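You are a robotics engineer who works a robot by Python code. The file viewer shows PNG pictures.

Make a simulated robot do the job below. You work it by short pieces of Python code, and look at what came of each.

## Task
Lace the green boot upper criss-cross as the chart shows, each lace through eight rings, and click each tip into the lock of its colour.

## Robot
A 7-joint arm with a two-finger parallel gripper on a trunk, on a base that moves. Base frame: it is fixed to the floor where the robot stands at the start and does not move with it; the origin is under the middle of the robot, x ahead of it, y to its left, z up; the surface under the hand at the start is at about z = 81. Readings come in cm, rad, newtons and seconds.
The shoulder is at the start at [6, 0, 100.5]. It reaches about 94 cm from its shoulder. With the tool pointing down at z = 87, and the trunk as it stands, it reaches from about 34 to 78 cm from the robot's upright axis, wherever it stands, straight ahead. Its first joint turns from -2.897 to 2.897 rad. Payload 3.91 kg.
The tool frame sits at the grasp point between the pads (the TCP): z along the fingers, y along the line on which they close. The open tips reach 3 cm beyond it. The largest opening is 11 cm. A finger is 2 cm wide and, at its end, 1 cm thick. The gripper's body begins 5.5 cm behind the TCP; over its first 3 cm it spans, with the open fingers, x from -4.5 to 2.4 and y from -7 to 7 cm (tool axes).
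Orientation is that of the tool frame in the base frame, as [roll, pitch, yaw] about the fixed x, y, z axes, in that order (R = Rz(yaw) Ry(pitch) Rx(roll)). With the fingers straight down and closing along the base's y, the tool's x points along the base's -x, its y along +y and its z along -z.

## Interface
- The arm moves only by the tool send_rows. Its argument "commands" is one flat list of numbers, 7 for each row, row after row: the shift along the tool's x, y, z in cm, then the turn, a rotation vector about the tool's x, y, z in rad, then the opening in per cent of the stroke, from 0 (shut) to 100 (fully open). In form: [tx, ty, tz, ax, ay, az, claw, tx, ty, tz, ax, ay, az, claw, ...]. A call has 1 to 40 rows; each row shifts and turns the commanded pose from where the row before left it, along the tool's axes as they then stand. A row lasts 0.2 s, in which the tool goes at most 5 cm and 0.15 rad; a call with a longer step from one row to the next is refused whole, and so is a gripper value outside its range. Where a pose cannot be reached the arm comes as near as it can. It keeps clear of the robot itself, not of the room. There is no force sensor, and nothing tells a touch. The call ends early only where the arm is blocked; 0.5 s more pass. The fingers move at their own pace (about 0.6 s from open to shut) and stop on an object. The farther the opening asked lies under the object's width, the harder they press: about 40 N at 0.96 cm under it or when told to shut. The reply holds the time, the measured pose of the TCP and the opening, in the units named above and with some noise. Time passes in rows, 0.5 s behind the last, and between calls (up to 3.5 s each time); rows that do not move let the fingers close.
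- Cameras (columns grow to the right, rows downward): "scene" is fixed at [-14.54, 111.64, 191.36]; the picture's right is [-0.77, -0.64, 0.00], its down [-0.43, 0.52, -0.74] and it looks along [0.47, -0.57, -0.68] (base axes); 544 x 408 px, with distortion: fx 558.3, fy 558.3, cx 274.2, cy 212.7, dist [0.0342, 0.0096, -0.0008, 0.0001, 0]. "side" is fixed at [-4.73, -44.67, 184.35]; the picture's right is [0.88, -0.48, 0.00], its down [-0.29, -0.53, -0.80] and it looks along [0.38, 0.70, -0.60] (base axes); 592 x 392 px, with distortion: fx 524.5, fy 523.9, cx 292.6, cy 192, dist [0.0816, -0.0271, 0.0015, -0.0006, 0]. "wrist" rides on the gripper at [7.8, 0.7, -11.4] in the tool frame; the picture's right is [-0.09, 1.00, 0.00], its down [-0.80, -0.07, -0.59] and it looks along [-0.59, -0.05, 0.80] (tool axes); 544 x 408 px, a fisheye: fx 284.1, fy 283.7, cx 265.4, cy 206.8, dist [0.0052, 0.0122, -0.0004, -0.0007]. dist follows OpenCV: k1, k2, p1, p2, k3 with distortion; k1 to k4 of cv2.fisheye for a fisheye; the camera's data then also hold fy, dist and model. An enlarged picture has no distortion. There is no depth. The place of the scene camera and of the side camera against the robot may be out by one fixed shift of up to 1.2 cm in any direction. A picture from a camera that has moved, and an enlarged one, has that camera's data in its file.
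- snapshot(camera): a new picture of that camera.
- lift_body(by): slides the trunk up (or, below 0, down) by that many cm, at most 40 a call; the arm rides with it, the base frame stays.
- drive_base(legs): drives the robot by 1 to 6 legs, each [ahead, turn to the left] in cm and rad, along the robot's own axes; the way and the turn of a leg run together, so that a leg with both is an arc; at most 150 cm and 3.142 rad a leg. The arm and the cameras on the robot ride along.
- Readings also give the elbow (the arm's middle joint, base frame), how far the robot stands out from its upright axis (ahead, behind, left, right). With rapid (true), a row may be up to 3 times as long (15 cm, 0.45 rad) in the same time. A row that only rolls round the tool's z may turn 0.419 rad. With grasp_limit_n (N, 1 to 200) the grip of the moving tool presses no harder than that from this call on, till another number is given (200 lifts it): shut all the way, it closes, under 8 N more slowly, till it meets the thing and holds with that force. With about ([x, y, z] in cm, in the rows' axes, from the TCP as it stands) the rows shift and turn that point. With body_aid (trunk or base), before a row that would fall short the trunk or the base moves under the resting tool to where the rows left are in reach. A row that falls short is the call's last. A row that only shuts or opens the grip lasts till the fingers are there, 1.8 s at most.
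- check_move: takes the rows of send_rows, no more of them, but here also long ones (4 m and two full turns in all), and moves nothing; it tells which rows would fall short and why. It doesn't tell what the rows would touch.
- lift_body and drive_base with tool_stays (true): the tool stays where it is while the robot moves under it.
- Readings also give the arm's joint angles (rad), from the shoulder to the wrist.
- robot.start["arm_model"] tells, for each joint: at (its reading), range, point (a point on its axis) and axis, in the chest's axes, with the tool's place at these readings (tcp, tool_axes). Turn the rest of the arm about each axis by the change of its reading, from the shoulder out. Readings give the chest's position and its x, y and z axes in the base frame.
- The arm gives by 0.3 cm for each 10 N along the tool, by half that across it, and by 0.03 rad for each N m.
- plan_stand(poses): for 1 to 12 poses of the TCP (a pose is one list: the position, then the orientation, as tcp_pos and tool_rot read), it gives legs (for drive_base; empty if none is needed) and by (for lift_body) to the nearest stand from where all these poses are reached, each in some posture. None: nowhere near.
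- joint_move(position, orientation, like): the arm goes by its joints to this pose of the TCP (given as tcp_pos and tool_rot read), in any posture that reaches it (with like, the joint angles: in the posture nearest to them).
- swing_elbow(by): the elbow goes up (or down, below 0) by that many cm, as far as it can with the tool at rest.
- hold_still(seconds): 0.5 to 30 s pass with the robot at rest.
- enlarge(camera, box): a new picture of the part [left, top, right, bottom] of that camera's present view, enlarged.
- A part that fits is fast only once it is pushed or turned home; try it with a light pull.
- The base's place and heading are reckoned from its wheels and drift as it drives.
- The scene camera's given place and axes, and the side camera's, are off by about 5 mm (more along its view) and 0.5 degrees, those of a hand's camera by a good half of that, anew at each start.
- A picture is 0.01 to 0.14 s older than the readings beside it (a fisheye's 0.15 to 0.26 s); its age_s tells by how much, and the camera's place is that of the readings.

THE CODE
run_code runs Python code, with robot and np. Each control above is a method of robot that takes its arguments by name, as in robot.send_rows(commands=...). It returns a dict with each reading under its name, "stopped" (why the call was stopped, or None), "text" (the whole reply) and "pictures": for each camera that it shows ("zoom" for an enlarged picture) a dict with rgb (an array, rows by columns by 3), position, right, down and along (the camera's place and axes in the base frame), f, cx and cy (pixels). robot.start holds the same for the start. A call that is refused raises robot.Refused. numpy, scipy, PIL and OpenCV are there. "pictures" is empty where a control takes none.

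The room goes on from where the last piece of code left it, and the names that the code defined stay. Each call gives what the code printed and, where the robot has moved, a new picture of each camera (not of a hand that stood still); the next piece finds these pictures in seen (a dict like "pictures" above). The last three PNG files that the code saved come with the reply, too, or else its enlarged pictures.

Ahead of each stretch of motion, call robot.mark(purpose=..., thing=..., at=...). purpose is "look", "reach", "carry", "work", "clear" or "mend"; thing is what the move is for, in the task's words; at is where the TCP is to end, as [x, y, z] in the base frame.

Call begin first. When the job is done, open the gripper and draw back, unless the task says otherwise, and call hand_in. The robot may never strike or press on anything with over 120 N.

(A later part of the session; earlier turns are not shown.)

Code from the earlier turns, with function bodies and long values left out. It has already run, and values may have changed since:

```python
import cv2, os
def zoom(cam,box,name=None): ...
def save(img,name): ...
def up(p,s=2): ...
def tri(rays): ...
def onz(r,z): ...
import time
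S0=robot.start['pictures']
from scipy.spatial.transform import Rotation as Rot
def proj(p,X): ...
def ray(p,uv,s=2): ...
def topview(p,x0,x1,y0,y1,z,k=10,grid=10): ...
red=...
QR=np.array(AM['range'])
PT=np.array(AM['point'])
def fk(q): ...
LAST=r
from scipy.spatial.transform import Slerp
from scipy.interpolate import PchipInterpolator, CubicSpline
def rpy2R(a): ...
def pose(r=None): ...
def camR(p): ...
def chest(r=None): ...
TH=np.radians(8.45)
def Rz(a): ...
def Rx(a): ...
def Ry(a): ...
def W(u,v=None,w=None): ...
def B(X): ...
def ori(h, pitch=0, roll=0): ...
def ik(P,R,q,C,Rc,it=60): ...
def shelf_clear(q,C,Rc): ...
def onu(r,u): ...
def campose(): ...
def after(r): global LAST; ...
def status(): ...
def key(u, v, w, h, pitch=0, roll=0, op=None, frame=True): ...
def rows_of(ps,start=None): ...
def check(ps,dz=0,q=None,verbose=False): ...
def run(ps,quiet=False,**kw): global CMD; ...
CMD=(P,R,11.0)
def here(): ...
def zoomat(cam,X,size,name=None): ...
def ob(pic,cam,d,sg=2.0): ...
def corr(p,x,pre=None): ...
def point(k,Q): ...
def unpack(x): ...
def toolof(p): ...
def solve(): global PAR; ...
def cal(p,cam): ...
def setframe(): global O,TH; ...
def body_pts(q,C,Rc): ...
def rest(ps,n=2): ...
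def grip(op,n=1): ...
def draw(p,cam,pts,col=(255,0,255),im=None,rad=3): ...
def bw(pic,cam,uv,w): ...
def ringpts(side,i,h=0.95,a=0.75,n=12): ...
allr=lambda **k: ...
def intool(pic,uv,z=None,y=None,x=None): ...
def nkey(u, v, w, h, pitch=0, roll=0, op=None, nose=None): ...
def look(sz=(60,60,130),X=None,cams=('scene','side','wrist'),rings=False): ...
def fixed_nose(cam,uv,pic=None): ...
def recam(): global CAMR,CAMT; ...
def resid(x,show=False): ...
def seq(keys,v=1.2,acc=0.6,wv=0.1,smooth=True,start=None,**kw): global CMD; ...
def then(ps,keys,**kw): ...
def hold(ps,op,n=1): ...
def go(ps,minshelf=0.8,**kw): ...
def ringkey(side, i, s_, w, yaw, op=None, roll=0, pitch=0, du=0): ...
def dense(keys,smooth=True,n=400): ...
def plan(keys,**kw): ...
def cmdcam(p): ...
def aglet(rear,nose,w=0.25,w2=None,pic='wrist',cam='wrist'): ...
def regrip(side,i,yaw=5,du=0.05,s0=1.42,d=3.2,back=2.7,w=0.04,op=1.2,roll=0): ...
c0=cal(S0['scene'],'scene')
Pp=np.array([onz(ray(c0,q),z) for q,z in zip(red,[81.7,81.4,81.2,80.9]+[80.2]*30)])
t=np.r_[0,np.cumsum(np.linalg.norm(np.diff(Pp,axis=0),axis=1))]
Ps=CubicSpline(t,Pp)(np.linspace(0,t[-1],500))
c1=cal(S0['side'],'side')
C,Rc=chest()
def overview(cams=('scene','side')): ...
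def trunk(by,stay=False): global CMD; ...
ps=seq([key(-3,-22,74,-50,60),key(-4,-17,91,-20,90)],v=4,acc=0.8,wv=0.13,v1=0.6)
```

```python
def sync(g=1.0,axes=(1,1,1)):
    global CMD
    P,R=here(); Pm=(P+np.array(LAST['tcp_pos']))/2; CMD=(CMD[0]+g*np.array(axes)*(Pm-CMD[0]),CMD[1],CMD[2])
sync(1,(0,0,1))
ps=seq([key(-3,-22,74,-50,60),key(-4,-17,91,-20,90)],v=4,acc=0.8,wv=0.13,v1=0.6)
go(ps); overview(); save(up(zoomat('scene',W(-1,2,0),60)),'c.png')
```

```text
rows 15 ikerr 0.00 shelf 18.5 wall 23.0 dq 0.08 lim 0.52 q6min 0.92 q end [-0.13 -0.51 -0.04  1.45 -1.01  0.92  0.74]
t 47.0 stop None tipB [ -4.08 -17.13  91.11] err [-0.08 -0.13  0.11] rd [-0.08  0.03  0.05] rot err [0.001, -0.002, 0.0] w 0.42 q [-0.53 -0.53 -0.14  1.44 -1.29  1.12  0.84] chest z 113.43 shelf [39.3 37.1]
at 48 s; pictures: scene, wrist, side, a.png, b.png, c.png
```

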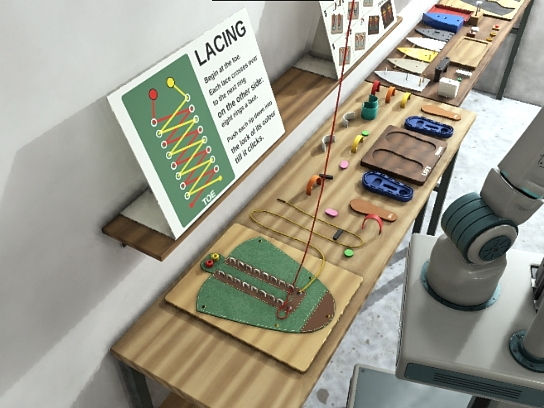

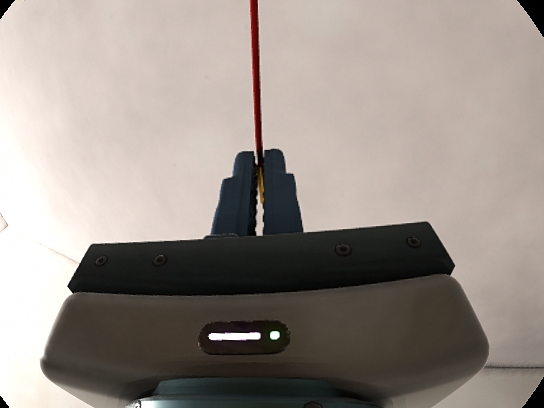

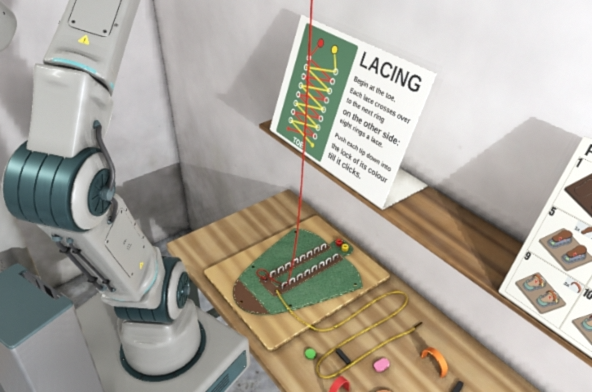

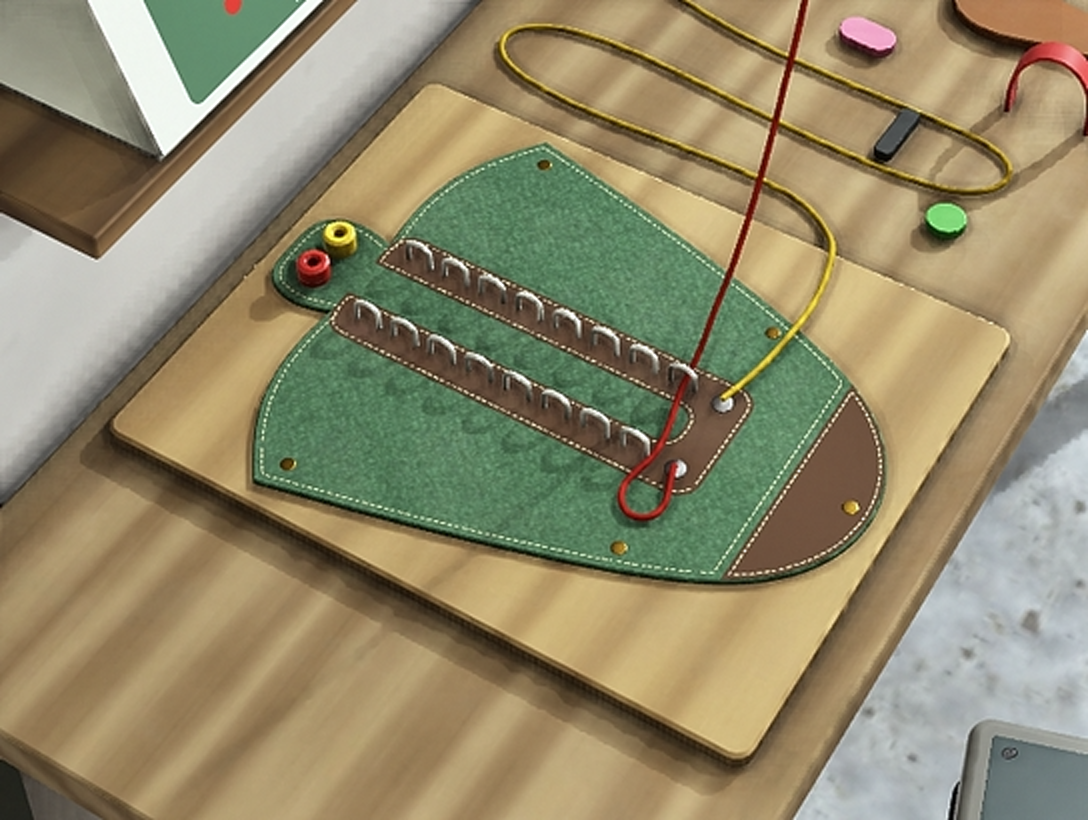

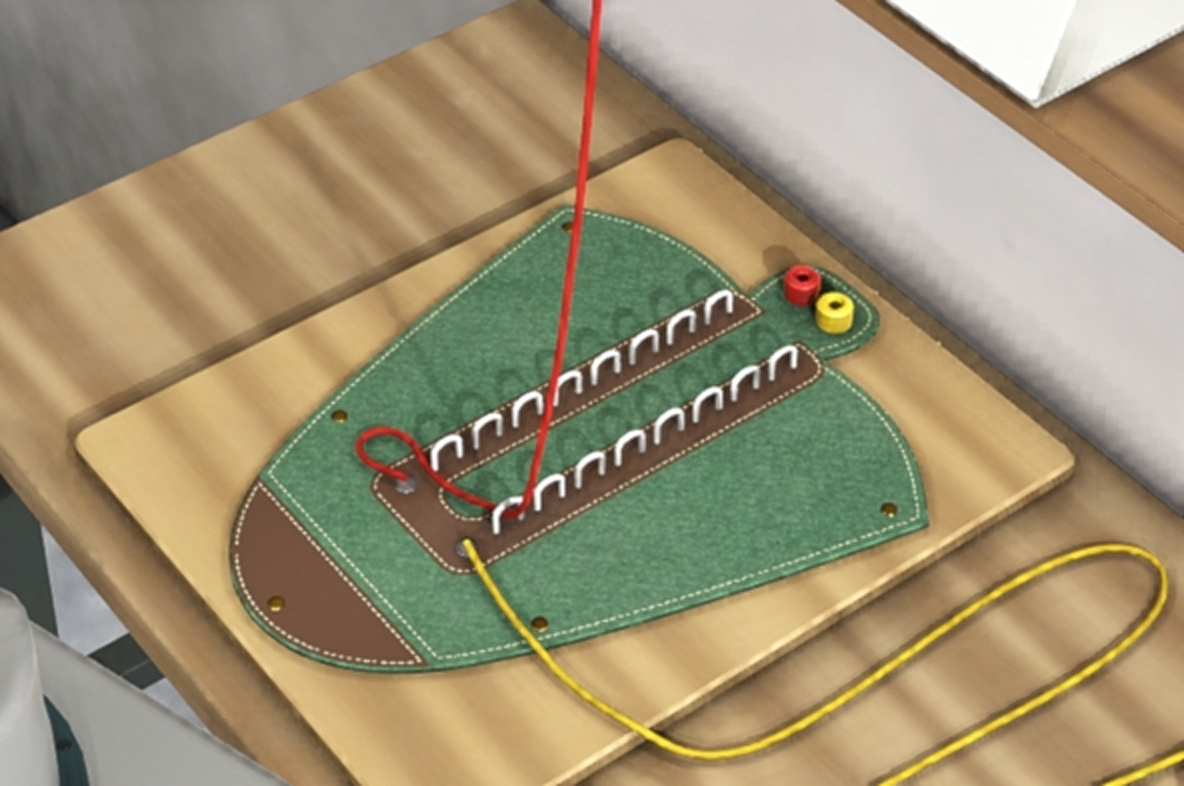

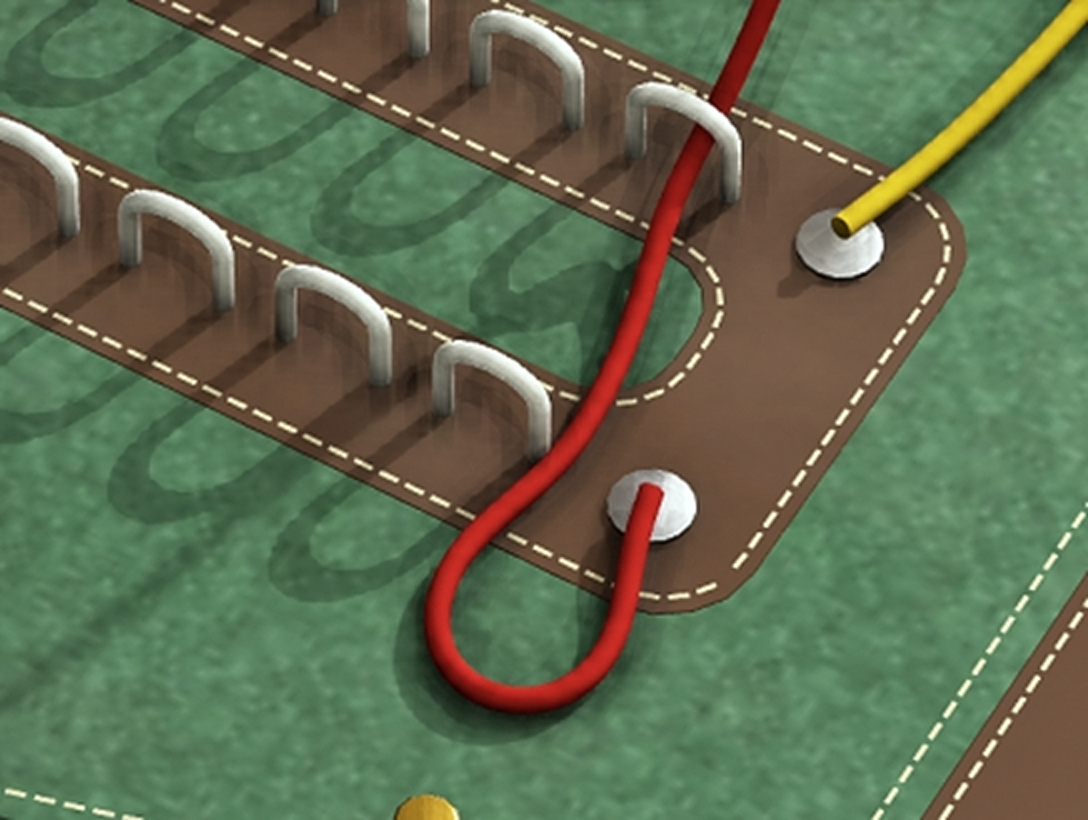

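```python
def dist(side,i): 
    return np.linalg.norm(B(CMD[0]+2.75*CMD[1][:,2])-np.array([(i-1)*2.495,side*2.6,1.3]))
print(dist(-1,1))
go(rest(seq([key(-4.5,-16,96.6,-15,93)],v=2,acc=0.6))); print(dist(-1,1))
save(up(zoomat('scene',W(-1,0,0),60)),'a.png'); save(up(zoomat('side',W(-1,0,0),60)),'b.png')
```

```text
90.9336535074316
rows 7 ikerr 0.00 shelf 39.6 wall 37.3 dq 0.11 lim 0.96 q6min 0.91 q end [-0.13 -0.44 -0.05  1.24 -0.87  0.91  0.56]
t 49.5 stop None tipB [ -4.55 -16.05  96.74] err [-0.05 -0.04  0.14] rd [ 0.08 -0.08  0.11] rot err [0.005, 0.002, 0.0] w 0.42 q [-0.58 -0.46 -0.16  1.23 -1.22  1.1   0.68] chest z 113.44 shelf [41.9 38.2]
96.33227566719934
at 50 s; pictures: scene, wrist, side, a.png, b.png
```

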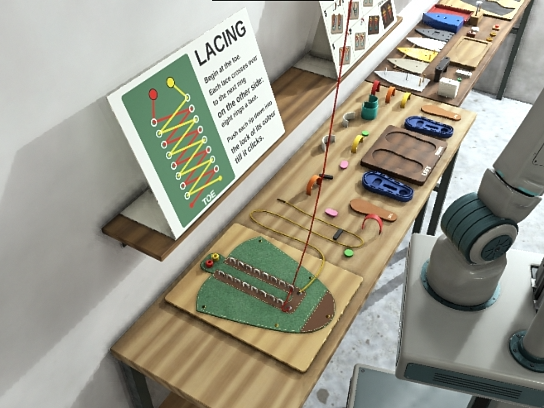

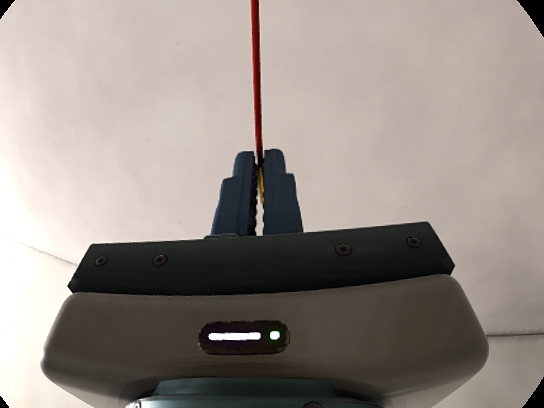

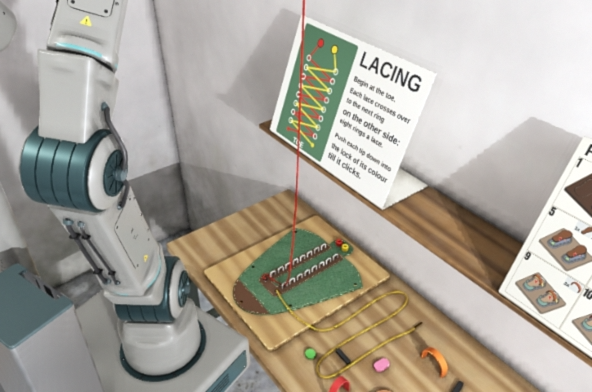

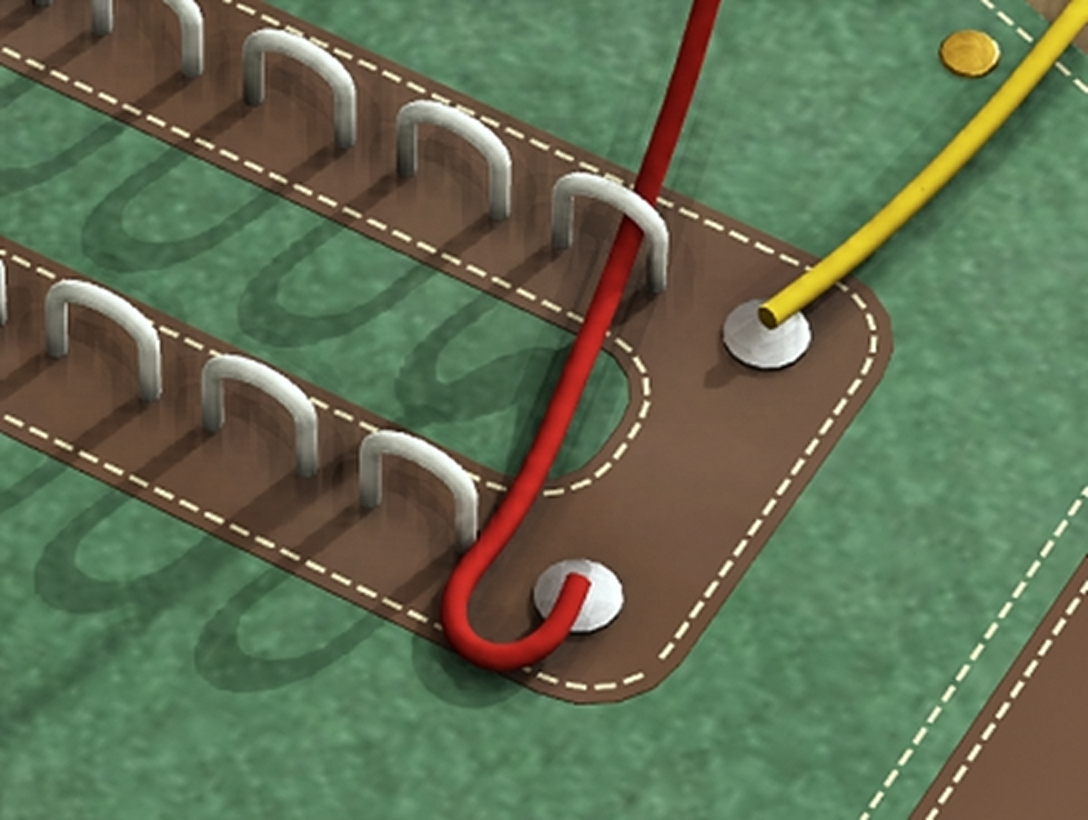

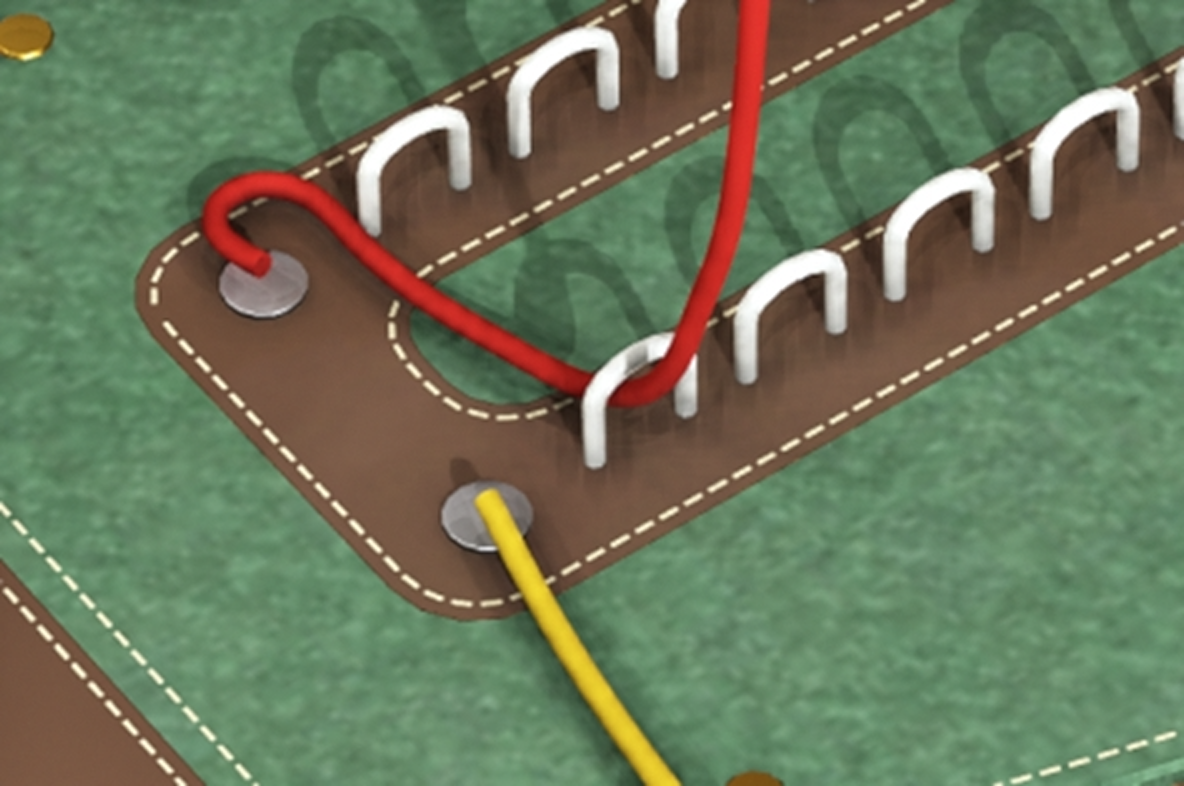

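```python
from scipy.linalg import solve_banded
def simlay(ps,side,i,L,Lg=4.0,mu=0.5,tw0=0.0,beta=0.8,start=None,h=1.5,dt=0.0015,settle=3):
    start=start or CMD
    poses=[start]+list(ps)+[ps[-1]]*settle
    E=np.array([B(p[0]+2.75*p[1][:,2]) for p in poses]); Rb=Rot.from_matrix(np.array([Rz(-TH)@p[1] for p in poses]))
    n=int(round(L/h)); h=L/n; a=np.array([(i-1)*2.495,side*2.6,0.6]); g=981.; EI=g*Lg**3
    x=np.vstack([a-[0,side*h,0],np.linspace(a,E[0],n+1)]); x=np.vstack([x,E[0]-h*Rb[0].as_matrix()[:,0]]); N=len(x)
    x[2:-2,1]+=side*np.sin(np.linspace(0,np.pi,N-4))*1.0
    v=np.zeros_like(x); im=np.ones(N); im[:2]=0; im[-2:]=0; tw=tw0
    T=np.arange(len(poses))*0.2; ts=np.arange(-0.6,T[-1],dt); tc=np.clip(ts,0,T[-1]); Et=np.stack([np.interp(tc,T,E[:,k]) for k in range(3)],1); Rt=Slerp(T,Rb)(tc); Xt=Rt.as_matrix()[:,:,0]
    dth=np.r_[0,-np.einsum('ij,ij->i',(Rt[1:]*Rt[:-1].inv()).as_rotvec(),Xt[1:])]; snaps=[]
    for k in range(len(ts)):
        d2=x[:-2]-2*x[1:-1]+x[2:]; F=np.zeros_like(x); c=EI/h**4
        F[:-2]-=c*d2; F[1:-1]+=2*c*d2; F[2:]-=c*d2
        e=np.diff(x,axis=0); kb=2*np.cross(e[:-1],e[1:])/(h*h+np.einsum('ij,ij->i',e[:-1],e[1:]))[:,None]
        G=np.zeros_like(x); G[:-2]-=kb/(2*h); G[2:]+=kb/(2*h)
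        F-=beta*EI*tw/L*G/h; F[:,2]-=g
        v=(v+F*dt*im[:,None])*(1-3*dt); v[1:-1]+=0.05*(v[:-2]-2*v[1:-1]+v[2:]); y=x+v*dt*im[:,None]; y[-2]=Et[k]; y[-1]=Et[k]-h*Xt[k]
        lam_n=np.zeros(N)
        for it in range(3):
            e=np.diff(y[1:-1],axis=0); l=np.linalg.norm(e,axis=1); t_=e/l[:,None]; m=im[1:-1]
            ab=np.zeros((3,len(l))); ab[1]=m[:-1]+m[1:]+1e-4; o=-m[1:-1]*np.einsum('ij,ij->i',t_[:-1],t_[1:]); ab[0,1:]=o; ab[2,:-1]=o
            lam=solve_banded((1,1),ab,l-h,check_finite=False); dd=lam[:,None]*t_; y[1:-2]+=dd*m[:-1,None]; y[2:-1]-=dd*m[1:,None]
            pen=np.maximum(0.18-y[:,2],0)*im; y[:,2]+=pen
            s_=(y-x)[:,:2]; sl=np.linalg.norm(s_,axis=1)+1e-12; y[:,:2]-=s_*np.minimum(1,mu*pen/sl)[:,None]
        tw+=np.sum(G*(y-x))+dth[k]; v=(y-x)/dt; x=y
        if k%int(0.2/dt)==0: snaps.append(x.copy())
    return x,snaps,E,tw
def plotlay(items,name='a.png',k=9):
    ims=[]
    for x,snaps,E,tw in items:
        im=np.full((50*k,72*k//1,3),235,np.uint8); f=lambda p:(int((36-p[1])*k),int((29-p[0])*k))
        cv2.rectangle(im,f((26,16.3)),f((-14.5,-16.3)),(200,170,110),2); cv2.line(im,f((-17,36)),f((-17,-36)),(0,0,0),1); cv2.line(im,f((28,33)),f((-17,33)),(0,0,0),1)
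        for s_ in(1,-1):
            for j in range(8): cv2.line(im,f((j*2.5-.9,s_*2.6)),f((j*2.5+.9,s_*2.6)),(90,90,90),3)
        for p,r_ in(((-6.8,-22),1.4),((-1.2,-25),.8),((-1.3,-29),.8),((4.4,-33.8),2),((22,1.3),1),((22,-1.3),1)): cv2.circle(im,f(p),int(r_*k),(0,160,0),-1)
        for sn in snaps:
            for p in sn[sn[:,2]<1.5]: cv2.circle(im,f(p),1,(255,190,190),-1)
        cv2.polylines(im,[np.array([f(p) for p in E])],False,(80,80,255),1)
        for p,q in zip(x[:-1],x[1:]): cv2.line(im,f(p),f(q),(200,0,0) if p[2]<1 else (200,0,200),3)
        cv2.putText(im,'tw %.1f'%(tw/6.283),(5,15),0,0.5,(0,0,0)); ims.append(im[:, :])
    rows=[np.hstack(ims[j:j+2]+[np.zeros_like(ims[0])]*(2-len(ims[j:j+2]))) if len(ims)>1 else ims[0] for j in range(0,len(ims),2)]
    save(np.vstack(rows),name)
def K(l): return [key(*a) for a in l]
end=[(3,-6,9,75,10),(1.9,-1.2,3.2,74,0)]
cands=[
 [(-17,-10,83,-10,85),(-12,-18,72,0,75),(9,-17,52,10,55),(7,-9,43,20,45),(-11,-12,28,40,30),(-6,-12,19,55,20)]+end,
 [(-14,-6,86,-10,85),(-13,10,72,0,75),(-20,4,63,5,65),(-18,-14,47,10,50),(-4,-18,35,20,40),(12,-16,20,30,40),(12,-10,12,60,25)]+end,
 [(-4,-12,80,0,80),(-4,-12,50,20,50),(-3,-11,20,55,20)]+end,
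 [(-18,-11,82,-10,85),(-10,-18,70,0,75),(9,-16,50,10,55),(8,-15,32,10,50),(18,-12,18,20,50),(14,-8,10,50,25)]+end]
t0=time.time(); items=[simlay(seq(K(c),v=4.5,acc=1.0,wv=0.14),-1,1,97) for c in cands]; print(time.time()-t0); plotlay(items,k=7)
```

```text
20.048203706741333
at 50 s; pictures: a.png
```

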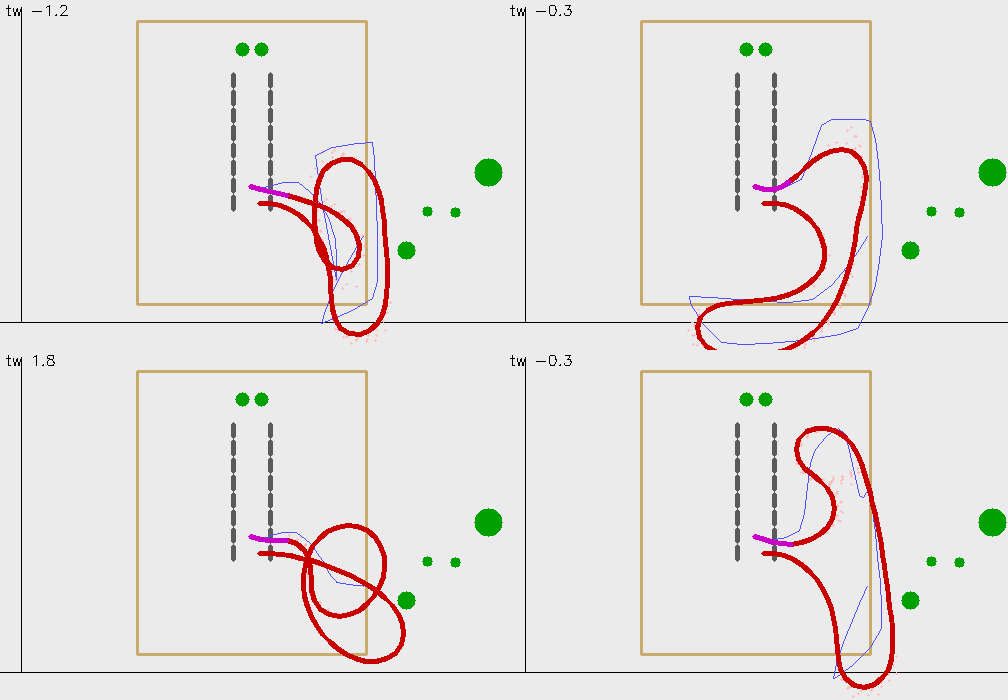

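```python
end=[(4.5,-8,7,70,10),(1.9,-1.2,3.2,74,0)]
c1=[(-12,-8,85,-10,85),(-9,-13,74,0,78),(8,-15,56,5,60),(9,-15,36,10,55),(21,-13,19,15,55),(17,-9,11,45,30)]+end
c2=[(-13,-8,85,-10,85),(-6,-13,72,0,78),(8,-14,54,5,60),(11,-15,33,10,60),(22,-14,17,15,55),(16,-10,10,45,30)]+end
p1=seq(K(c1),v=4.5,acc=1.0,wv=0.14); p2=seq(K(c2),v=4.5,acc=1.0,wv=0.14); check(p1); check(p2)
items=[simlay(p1,-1,1,97),simlay(p2,-1,1,97),simlay(p2,-1,1,97,Lg=3.2,tw0=4),simlay(p2,-1,1,97,Lg=4.5,tw0=-4)]; plotlay(items,k=7)
```

```text
rows 36 ikerr 0.00 shelf 0.0 wall 5.8 dq 0.75 lim 0.11 q6min 0.27 q end [-0.01  0.68 -0.03  2.19  0.08  0.27 -1.08]
rows 36 ikerr 0.00 shelf 0.0 wall 6.2 dq 0.59 lim 0.08 q6min 0.27 q end [-0.01  0.68 -0.03  2.19  0.07  0.27 -1.08]
at 50 s; pictures: a.png
```

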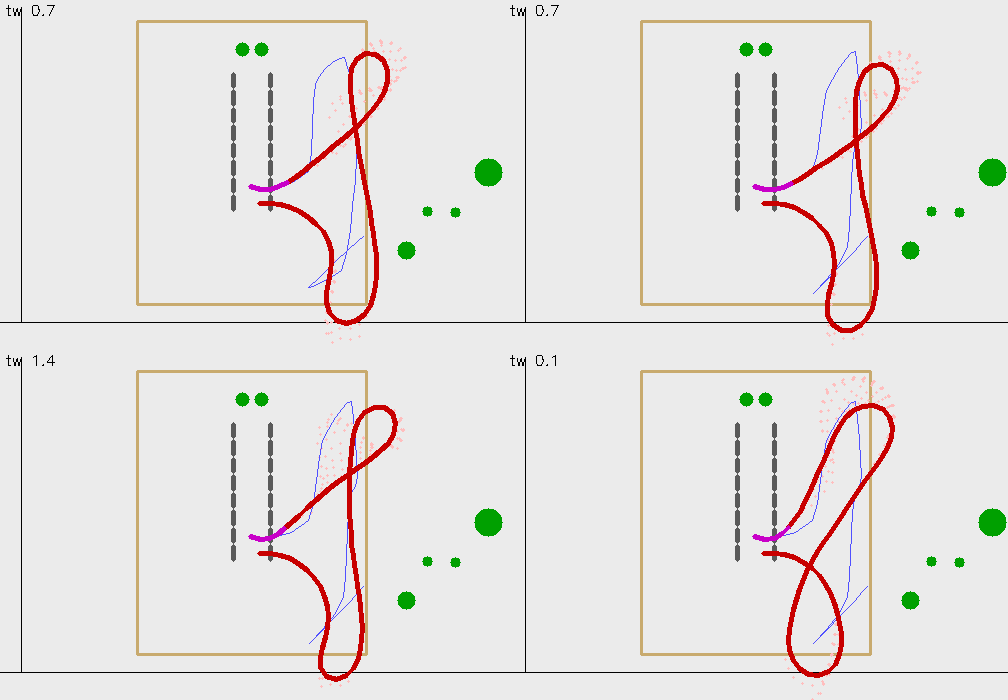

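```python
def trunkrows(p,by,v=1.8):
    n=int(np.ceil(abs(by)/v)); return [(p[0]+[0,0,by*(j+1)/n],p[1],p[2]) for j in range(n)]
pA=seq(K([(-9,-8,94,-15,90)]),v=3,acc=1.0); pB=trunkrows(pA[-1],-26)
def mk(c): return seq(K(c),v=4.5,acc=1.0,wv=0.14,start=pB[-1])
end=[(4.5,-8,6,68,10),(1.9,-1.2,3.2,74,0)]
p1=mk([(-3,-14,60,-5,72),(7,-15,46,5,55),(10,-15,28,10,50),(18,-13,15,20,45),(15,-9,10,45,28)]+end)
p2=mk([(-2,-14,60,-5,72),(8,-15,44,5,55),(11,-16,26,10,50),(18,-14,14,20,45),(16,-8,9,50,25)]+end)
_,q=check(pA); check(p1,dz=-26,q=q); check(p2,dz=-26,q=q)
items=[simlay(pA+pB+p1,-1,1,97),simlay(pA+pB+p2,-1,1,97),simlay(pA+pB+p2,-1,1,97,Lg=3.2,tw0=4),simlay(pA+pB+p2,-1,1,97,Lg=4.5,tw0=-4)]; plotlay(items,k=7)
```

```text
rows 6 ikerr 0.00 shelf 42.3 wall 38.7 dq 0.20 lim 0.61 q6min 1.01 q end [-0.73 -0.44  0.03  1.3  -1.4   1.39  0.84]
rows 27 ikerr 0.00 shelf 0.2 wall 7.6 dq 0.46 lim 0.52 q6min 0.53 q end [ 0.03  0.14  0.01  2.04 -0.    0.97 -1.01]
rows 28 ikerr 0.00 shelf 0.0 wall 5.9 dq 0.44 lim 0.52 q6min 0.52 q end [ 0.03  0.14  0.01  2.04 -0.    0.97 -1.01]
at 50 s; pictures: a.png
```

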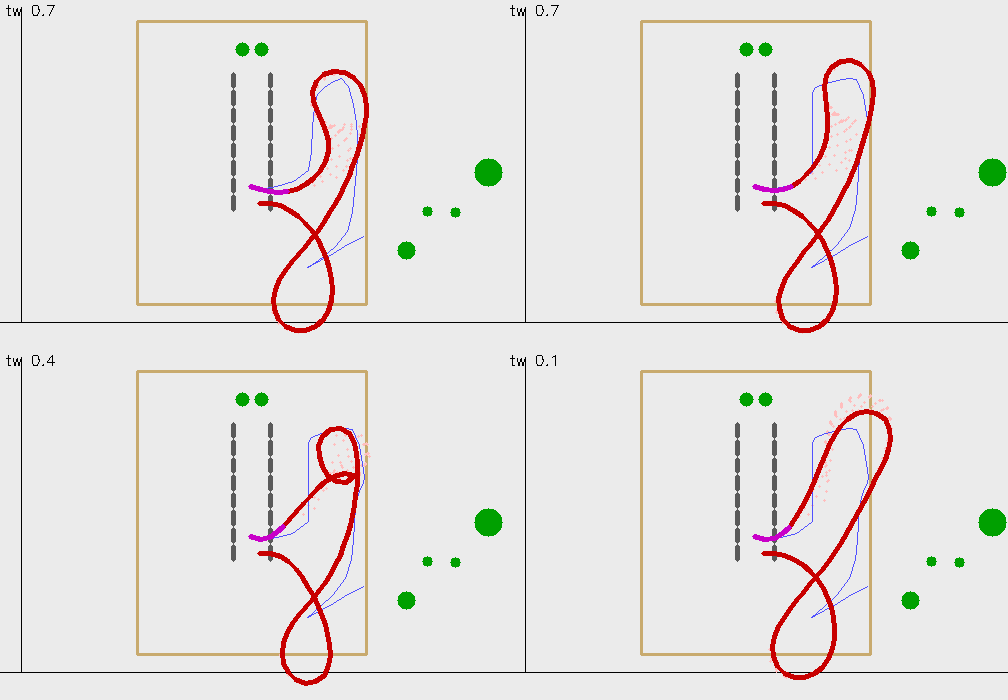

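```python
pA=seq(K([(-14,-4,87,-15,88),(-9,-11,78,-10,82)]),v=4,acc=1.0); pB=trunkrows(pA[-1],-24)
end=[(4.5,-8,6,68,10),(1.9,-1.2,3.2,74,0)]
p1=mk([(0,-15,48,0,65),(7,-16,36,5,55),(11,-16,21,12,50),(18,-13,10,25,42),(14,-9,8,48,25)]+end)
_,q=check(pA); check(p1,dz=-24,q=q)
items=[simlay(pA+pB+p1,-1,1,97),simlay(pA+pB+p1,-1,1,97,tw0=4),simlay(pA+pB+p1,-1,1,97,Lg=3.2,tw0=0),simlay(pA+pB+p1,-1,1,97,Lg=4.5,tw0=-4)]; plotlay(items,k=7)
```

```text
rows 12 ikerr 0.00 shelf 42.5 wall 38.9 dq 0.34 lim 0.22 q6min 1.01 q end [-0.98 -0.76 -0.07  1.87 -1.41  1.46  1.09]
rows 25 ikerr 0.00 shelf 0.8 wall 7.5 dq 0.54 lim 0.42 q6min 0.47 q end [ 0.03  0.16  0.01  2.07 -0.    0.91 -1.01]
at 50 s; pictures: a.png
```

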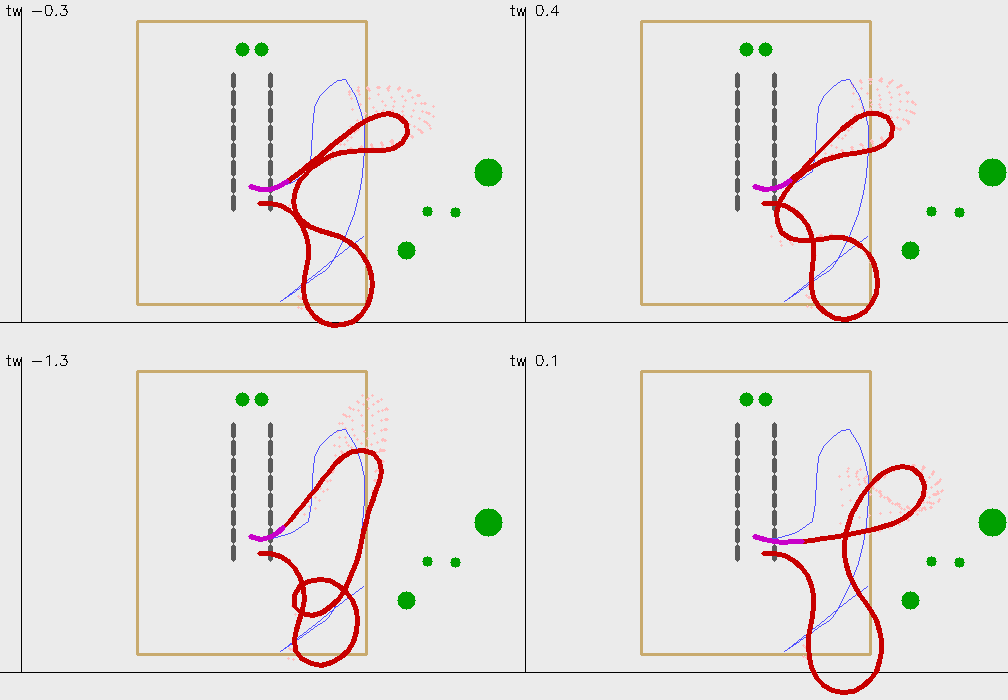

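```python
pA=seq(K([(-14,-7,85,-15,86),(-10,-14,76,-10,75),(0,-16,66,0,58),(7,-13,55,5,48)]),v=4.5,acc=1.0,wv=0.14); pB=trunkrows(pA[-1],-25)
p1=mk([(10,-12,19,15,42),(15,-9,10,35,32)]+end)
_,q=check(pA); check(pB[-1:],dz=-25,q=q); check(p1,dz=-25,q=q)
items=[simlay(pA+pB+p1,-1,1,97),simlay(pA+pB+p1,-1,1,97,tw0=4),simlay(pA+pB+p1,-1,1,97,Lg=3.2,tw0=0),simlay(pA+pB+p1,-1,1,97,Lg=4.5,tw0=-4)]; plotlay(items,k=7)
```

```text
rows 17 ikerr 2.94 shelf 17.6 wall 22.7 dq 0.34 lim 0.00 q6min 1.01 q end [-2.03 -1.35 -0.48  1.98 -1.71  2.01  0.94]
rows 1 ikerr 2.94 shelf 10.1 wall 22.7 dq 0.00 lim 0.00 q6min 2.01 q end [-2.03 -1.35 -0.48  1.98 -1.71  2.01  0.94]
rows 16 ikerr 12.10 shelf 0.5 wall 11.9 dq 0.13 lim 0.00 q6min 1.83 q end [-2.25 -1.47 -0.99  2.06 -1.3   2.01  0.23]
at 50 s; pictures: a.png
```

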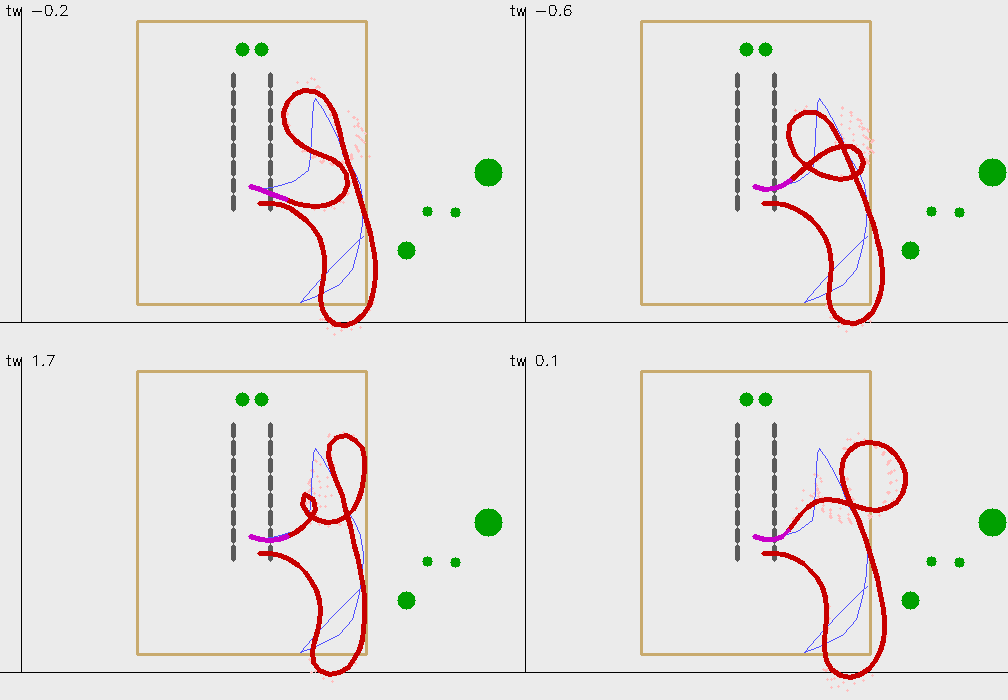

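```python
pA=seq(K([(-12,-7,85,-45,78),(-9,-14,75,-40,62),(0,-16,65,-20,52),(8,-14,55,0,48)]),v=4.5,acc=1.0,wv=0.14); pB=trunkrows(pA[-1],-26)
p1=mk([(11,-14,19,10,50),(21,-13,9,20,45),(17,-9,7,45,30)]+end)
_,q=check(pA); check(pB[-1:],dz=-26,q=q); check(p1,dz=-26,q=q)
print(robot.check_move(commands=rows_of(pA))['text'])
items=[simlay(pA+pB+p1,-1,1,97),simlay(pA+pB+p1,-1,1,97,tw0=4),simlay(pA+pB+p1,-1,1,97,Lg=3.2,tw0=0),simlay(pA+pB+p1,-1,1,97,Lg=4.5,tw0=-4)]; plotlay(items,k=6)
```

```text
rows 17 ikerr 0.08 shelf 17.5 wall 22.8 dq 0.32 lim 0.00 q6min 0.66 q end [ 0.34 -0.31 -0.02  1.96  0.06  0.66 -0.09]
rows 1 ikerr 0.00 shelf 9.7 wall 22.8 dq 0.00 lim 0.61 q6min 0.66 q end [ 0.34 -0.31 -0.02  1.96  0.06  0.66 -0.09]
rows 19 ikerr 0.00 shelf 0.3 wall 5.5 dq 0.35 lim 0.41 q6min 0.38 q end [ 0.03  0.14  0.01  2.04 -0.    0.97 -1.01]
every row is in reach
at 50 s; pictures: scene, wrist, side, a.png
```

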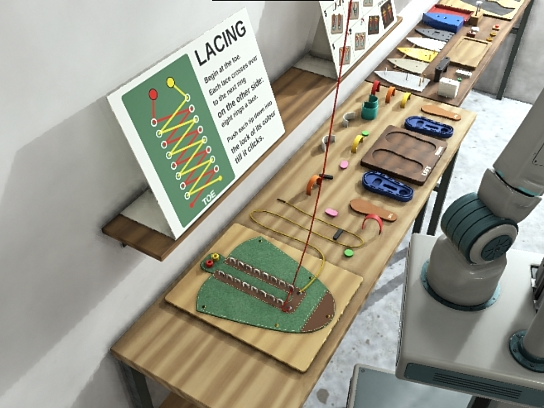

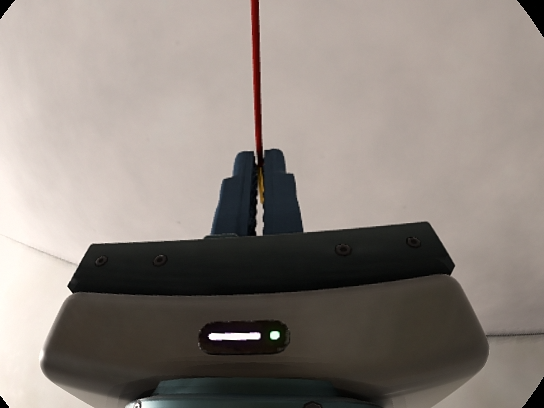

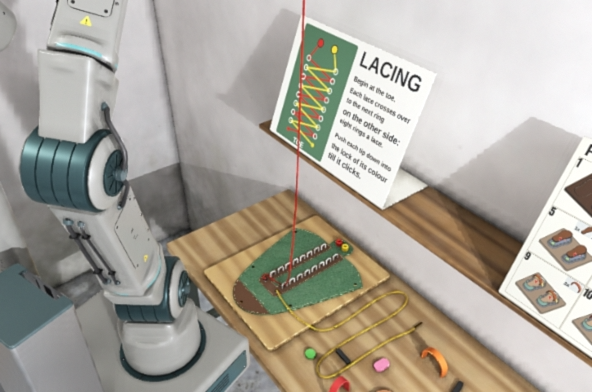

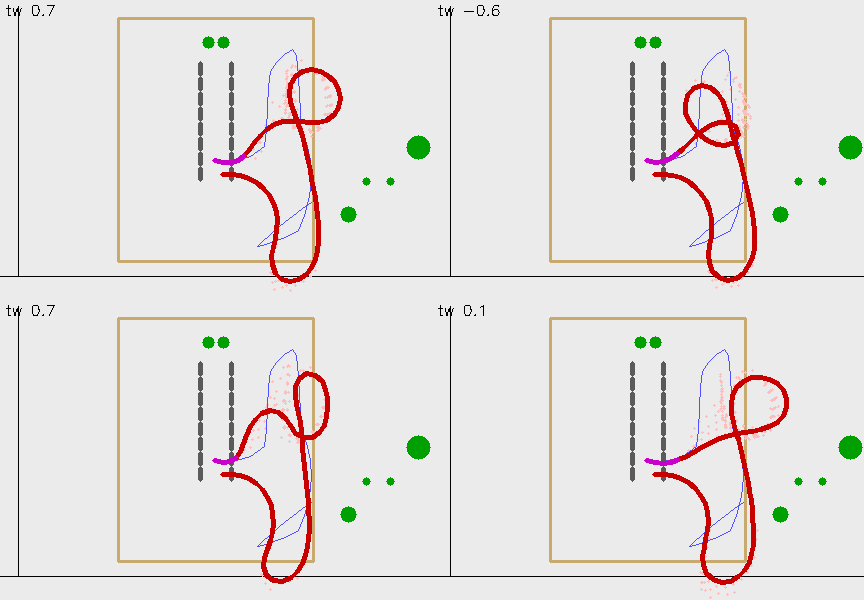

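```python
pA=seq(K([(-11,-7,85,-32,80),(-8,-13.5,75,-25,66),(1,-15.5,65,-10,55),(8,-14.5,56,0,50)]),v=4.5,acc=1.0,wv=0.14,v1=1.0)
check(pA)
robot.mark(purpose='carry',thing='red lace tip to left ring 2',at=[float(x) for x in ringkey(1,2,-3.3,0.45,15)[0]])
go(pA); trunk(-22); overview()
```

```text
rows 16 ikerr 0.00 shelf 18.1 wall 23.1 dq 0.30 lim 0.17 q6min 0.64 q end [ 0.36 -0.33 -0.02  1.96  0.09  0.64 -0.13]
rows 16 ikerr 0.00 shelf 18.1 wall 23.1 dq 0.30 lim 0.17 q6min 0.64 q end [ 0.36 -0.33 -0.02  1.96  0.09  0.64 -0.13]
t 54.1 stop None tipB [  8.04 -14.66  56.12] err [ 0.04 -0.15  0.12] rd [ 0.08 -0.06  0.01] rot err [0.001, -0.001, 0.003] w 0.42 q [-0.89 -0.58 -0.74  1.96 -0.88  0.89  0.68] chest z 113.45 shelf [18.1 23. ]
t 57.5 stop None tipB [  8.07 -14.6   34.23] err [ 0.07 -0.1   0.19] rd [0.16 0.01 0.21] rot err [0.001, 0.001, 0.003] w 0.42 q [-0.9  -0.58 -0.74  1.95 -0.89  0.9   0.68] chest z 91.49 shelf [11.5 23. ]
at 59 s; pictures: scene, wrist, side, a.png, b.png
```

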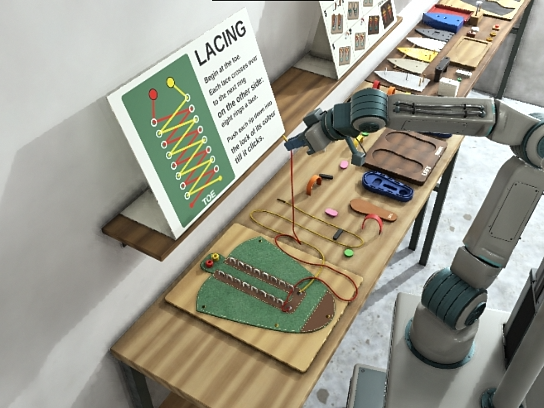

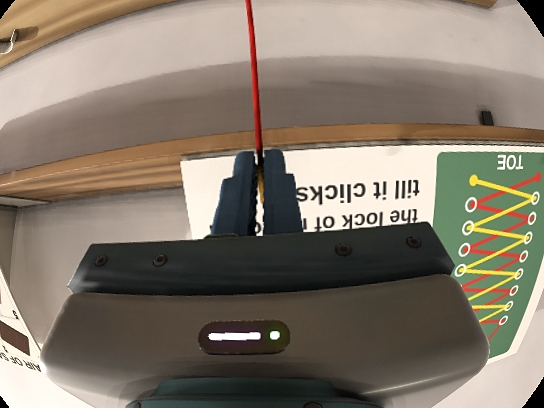

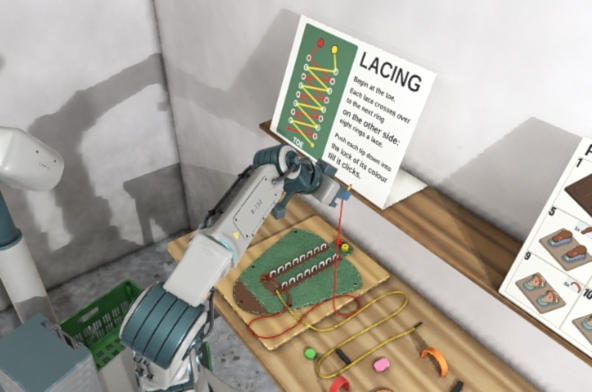

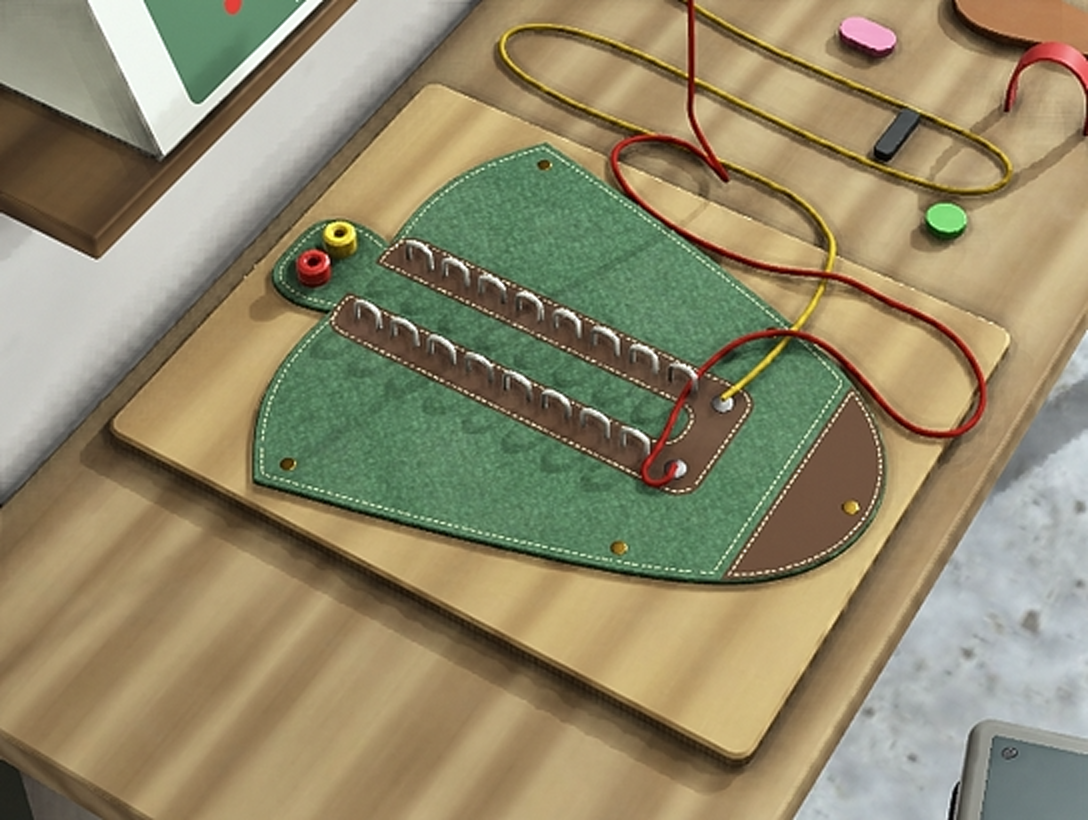

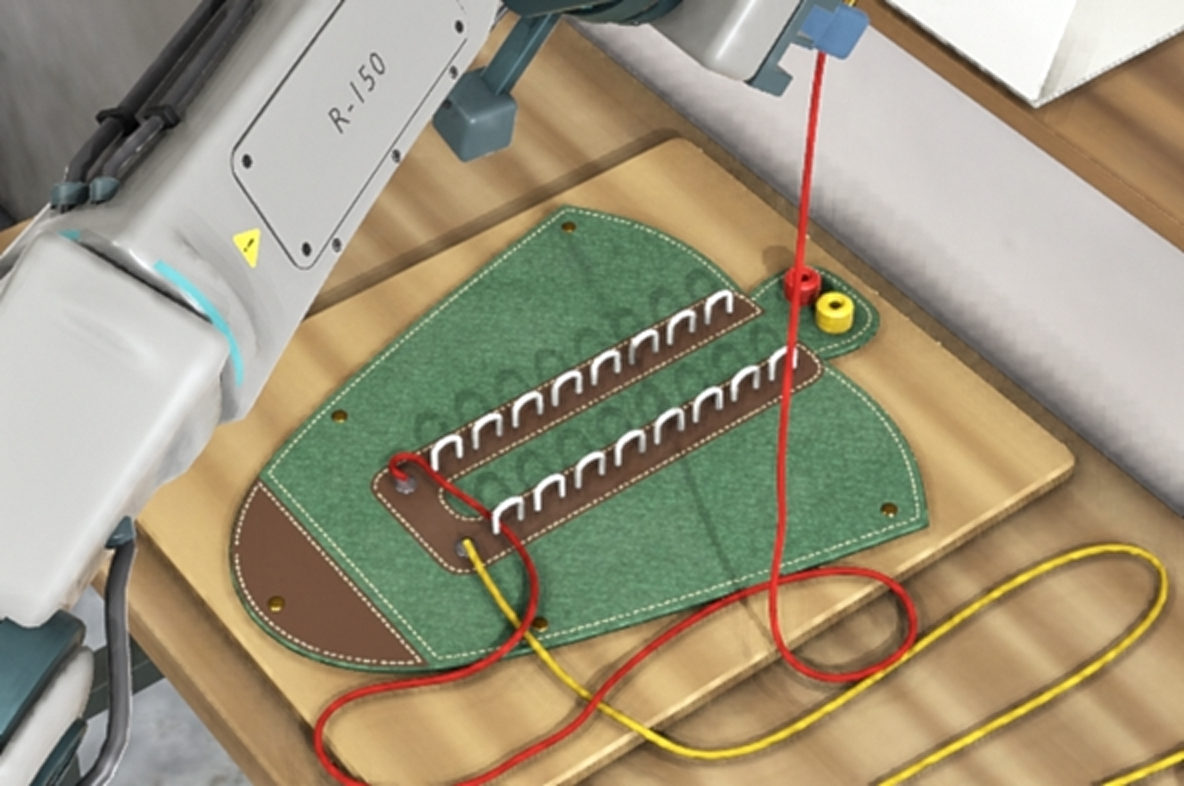

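```python
NG=0.0
def ik(P,R,q,C,Rc,it=60):
    q=q.copy(); Pl=Rc.T@(P-C); Rl=Rc.T@R
    for j in range(it):
        p,Rr,pts,axs=fk(q); e=np.r_[(Pl-p)/20,Rot.from_matrix(Rl@Rr.T).as_rotvec()]
        J=np.vstack([np.cross(axs,p-pts).T/20,axs.T]); Ji=J.T@np.linalg.inv(J@J.T+1e-4*np.eye(6))
        n=np.zeros(7); n[2]=-NG*q[2]*(j==0); dq=Ji@e+(np.eye(7)-Ji@J)@n
        m=np.abs(dq).max(); q=np.clip(q+dq*min(1,0.3/max(m,1e-9)),QR[:,0],QR[:,1])
        if m<2e-3: break
    p,Rr,pts,axs=fk(q); return q,np.linalg.norm(Pl-p)+20*np.linalg.norm(Rot.from_matrix(Rl@Rr.T).as_rotvec())
for NG in (0,0.05,0.15): check(pA,dz=22,q=np.array([-0.58,-0.46,-0.16,1.23,-1.22,1.1,0.68]))
NG=0.0
sync(0.8,(0,0,1))
TOP=key(-4.5,-16,96.6,-15,93); pB=trunkrows(pA[-1],-22)
NOSE=2.55
def endk(side,i,yaw=15):
    return [ringkey(side,i,-3.9,3.0,yaw+2,du=-0.05),ringkey(side,i,-3.25,1.3,yaw),ringkey(side,i,-3.15,0.45,yaw)]
E_=[[(8,-12,22,15,40),(10,-9,11,45,22),(3,-6.5,6,70,8)],[(4,-12,22,20,35),(-2,-9,12,55,18),(0,-5,6,72,6)],[(9,-13,22,10,45),(16,-10,10,35,35),(5,-7,6,66,10)],[(6,-12,22,20,35),(3,-9,11,55,18),(1,-5,5.5,72,6)]]
items=[]
for e in E_:
    p=seq(K(e)+endk(1,2),v=4,acc=0.6,wv=0.14); check(p); items.append(simlay(pA+pB+p,-1,1,97,start=TOP,tw0=-2))
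plotlay(items,k=6)
```

```text
rows 16 ikerr 0.00 shelf 18.1 wall 23.1 dq 0.15 lim 0.39 q6min 0.87 q end [-0.86 -0.57 -0.73  1.96 -0.86  0.87  0.66]
rows 16 ikerr 0.00 shelf 18.1 wall 23.1 dq 0.15 lim 0.39 q6min 0.87 q end [-0.85 -0.56 -0.73  1.96 -0.85  0.87  0.66]
rows 16 ikerr 0.00 shelf 18.1 wall 23.1 dq 0.15 lim 0.39 q6min 0.85 q end [-0.83 -0.55 -0.72  1.96 -0.83  0.85  0.64]
rows 19 ikerr 0.00 shelf 2.0 wall 11.9 dq 0.13 lim 0.44 q6min 0.79 q end [-2.05 -0.81 -1.65  2.13 -0.91  1.14 -0.15]
rows 18 ikerr 0.00 shelf 7.3 wall 17.9 dq 0.14 lim 0.32 q6min 0.90 q end [-2.05 -0.81 -1.65  2.13 -0.92  1.15 -0.15]
rows 20 ikerr 0.00 shelf 1.8 wall 8.1 dq 0.18 lim 0.39 q6min 0.59 q end [-2.05 -0.8  -1.65  2.13 -0.91  1.14 -0.16]
rows 18 ikerr 0.00 shelf 4.8 wall 17.9 dq 0.12 lim 0.41 q6min 0.89 q end [-2.05 -0.81 -1.65  2.13 -0.92  1.15 -0.15]
at 59 s; pictures: a.png
```

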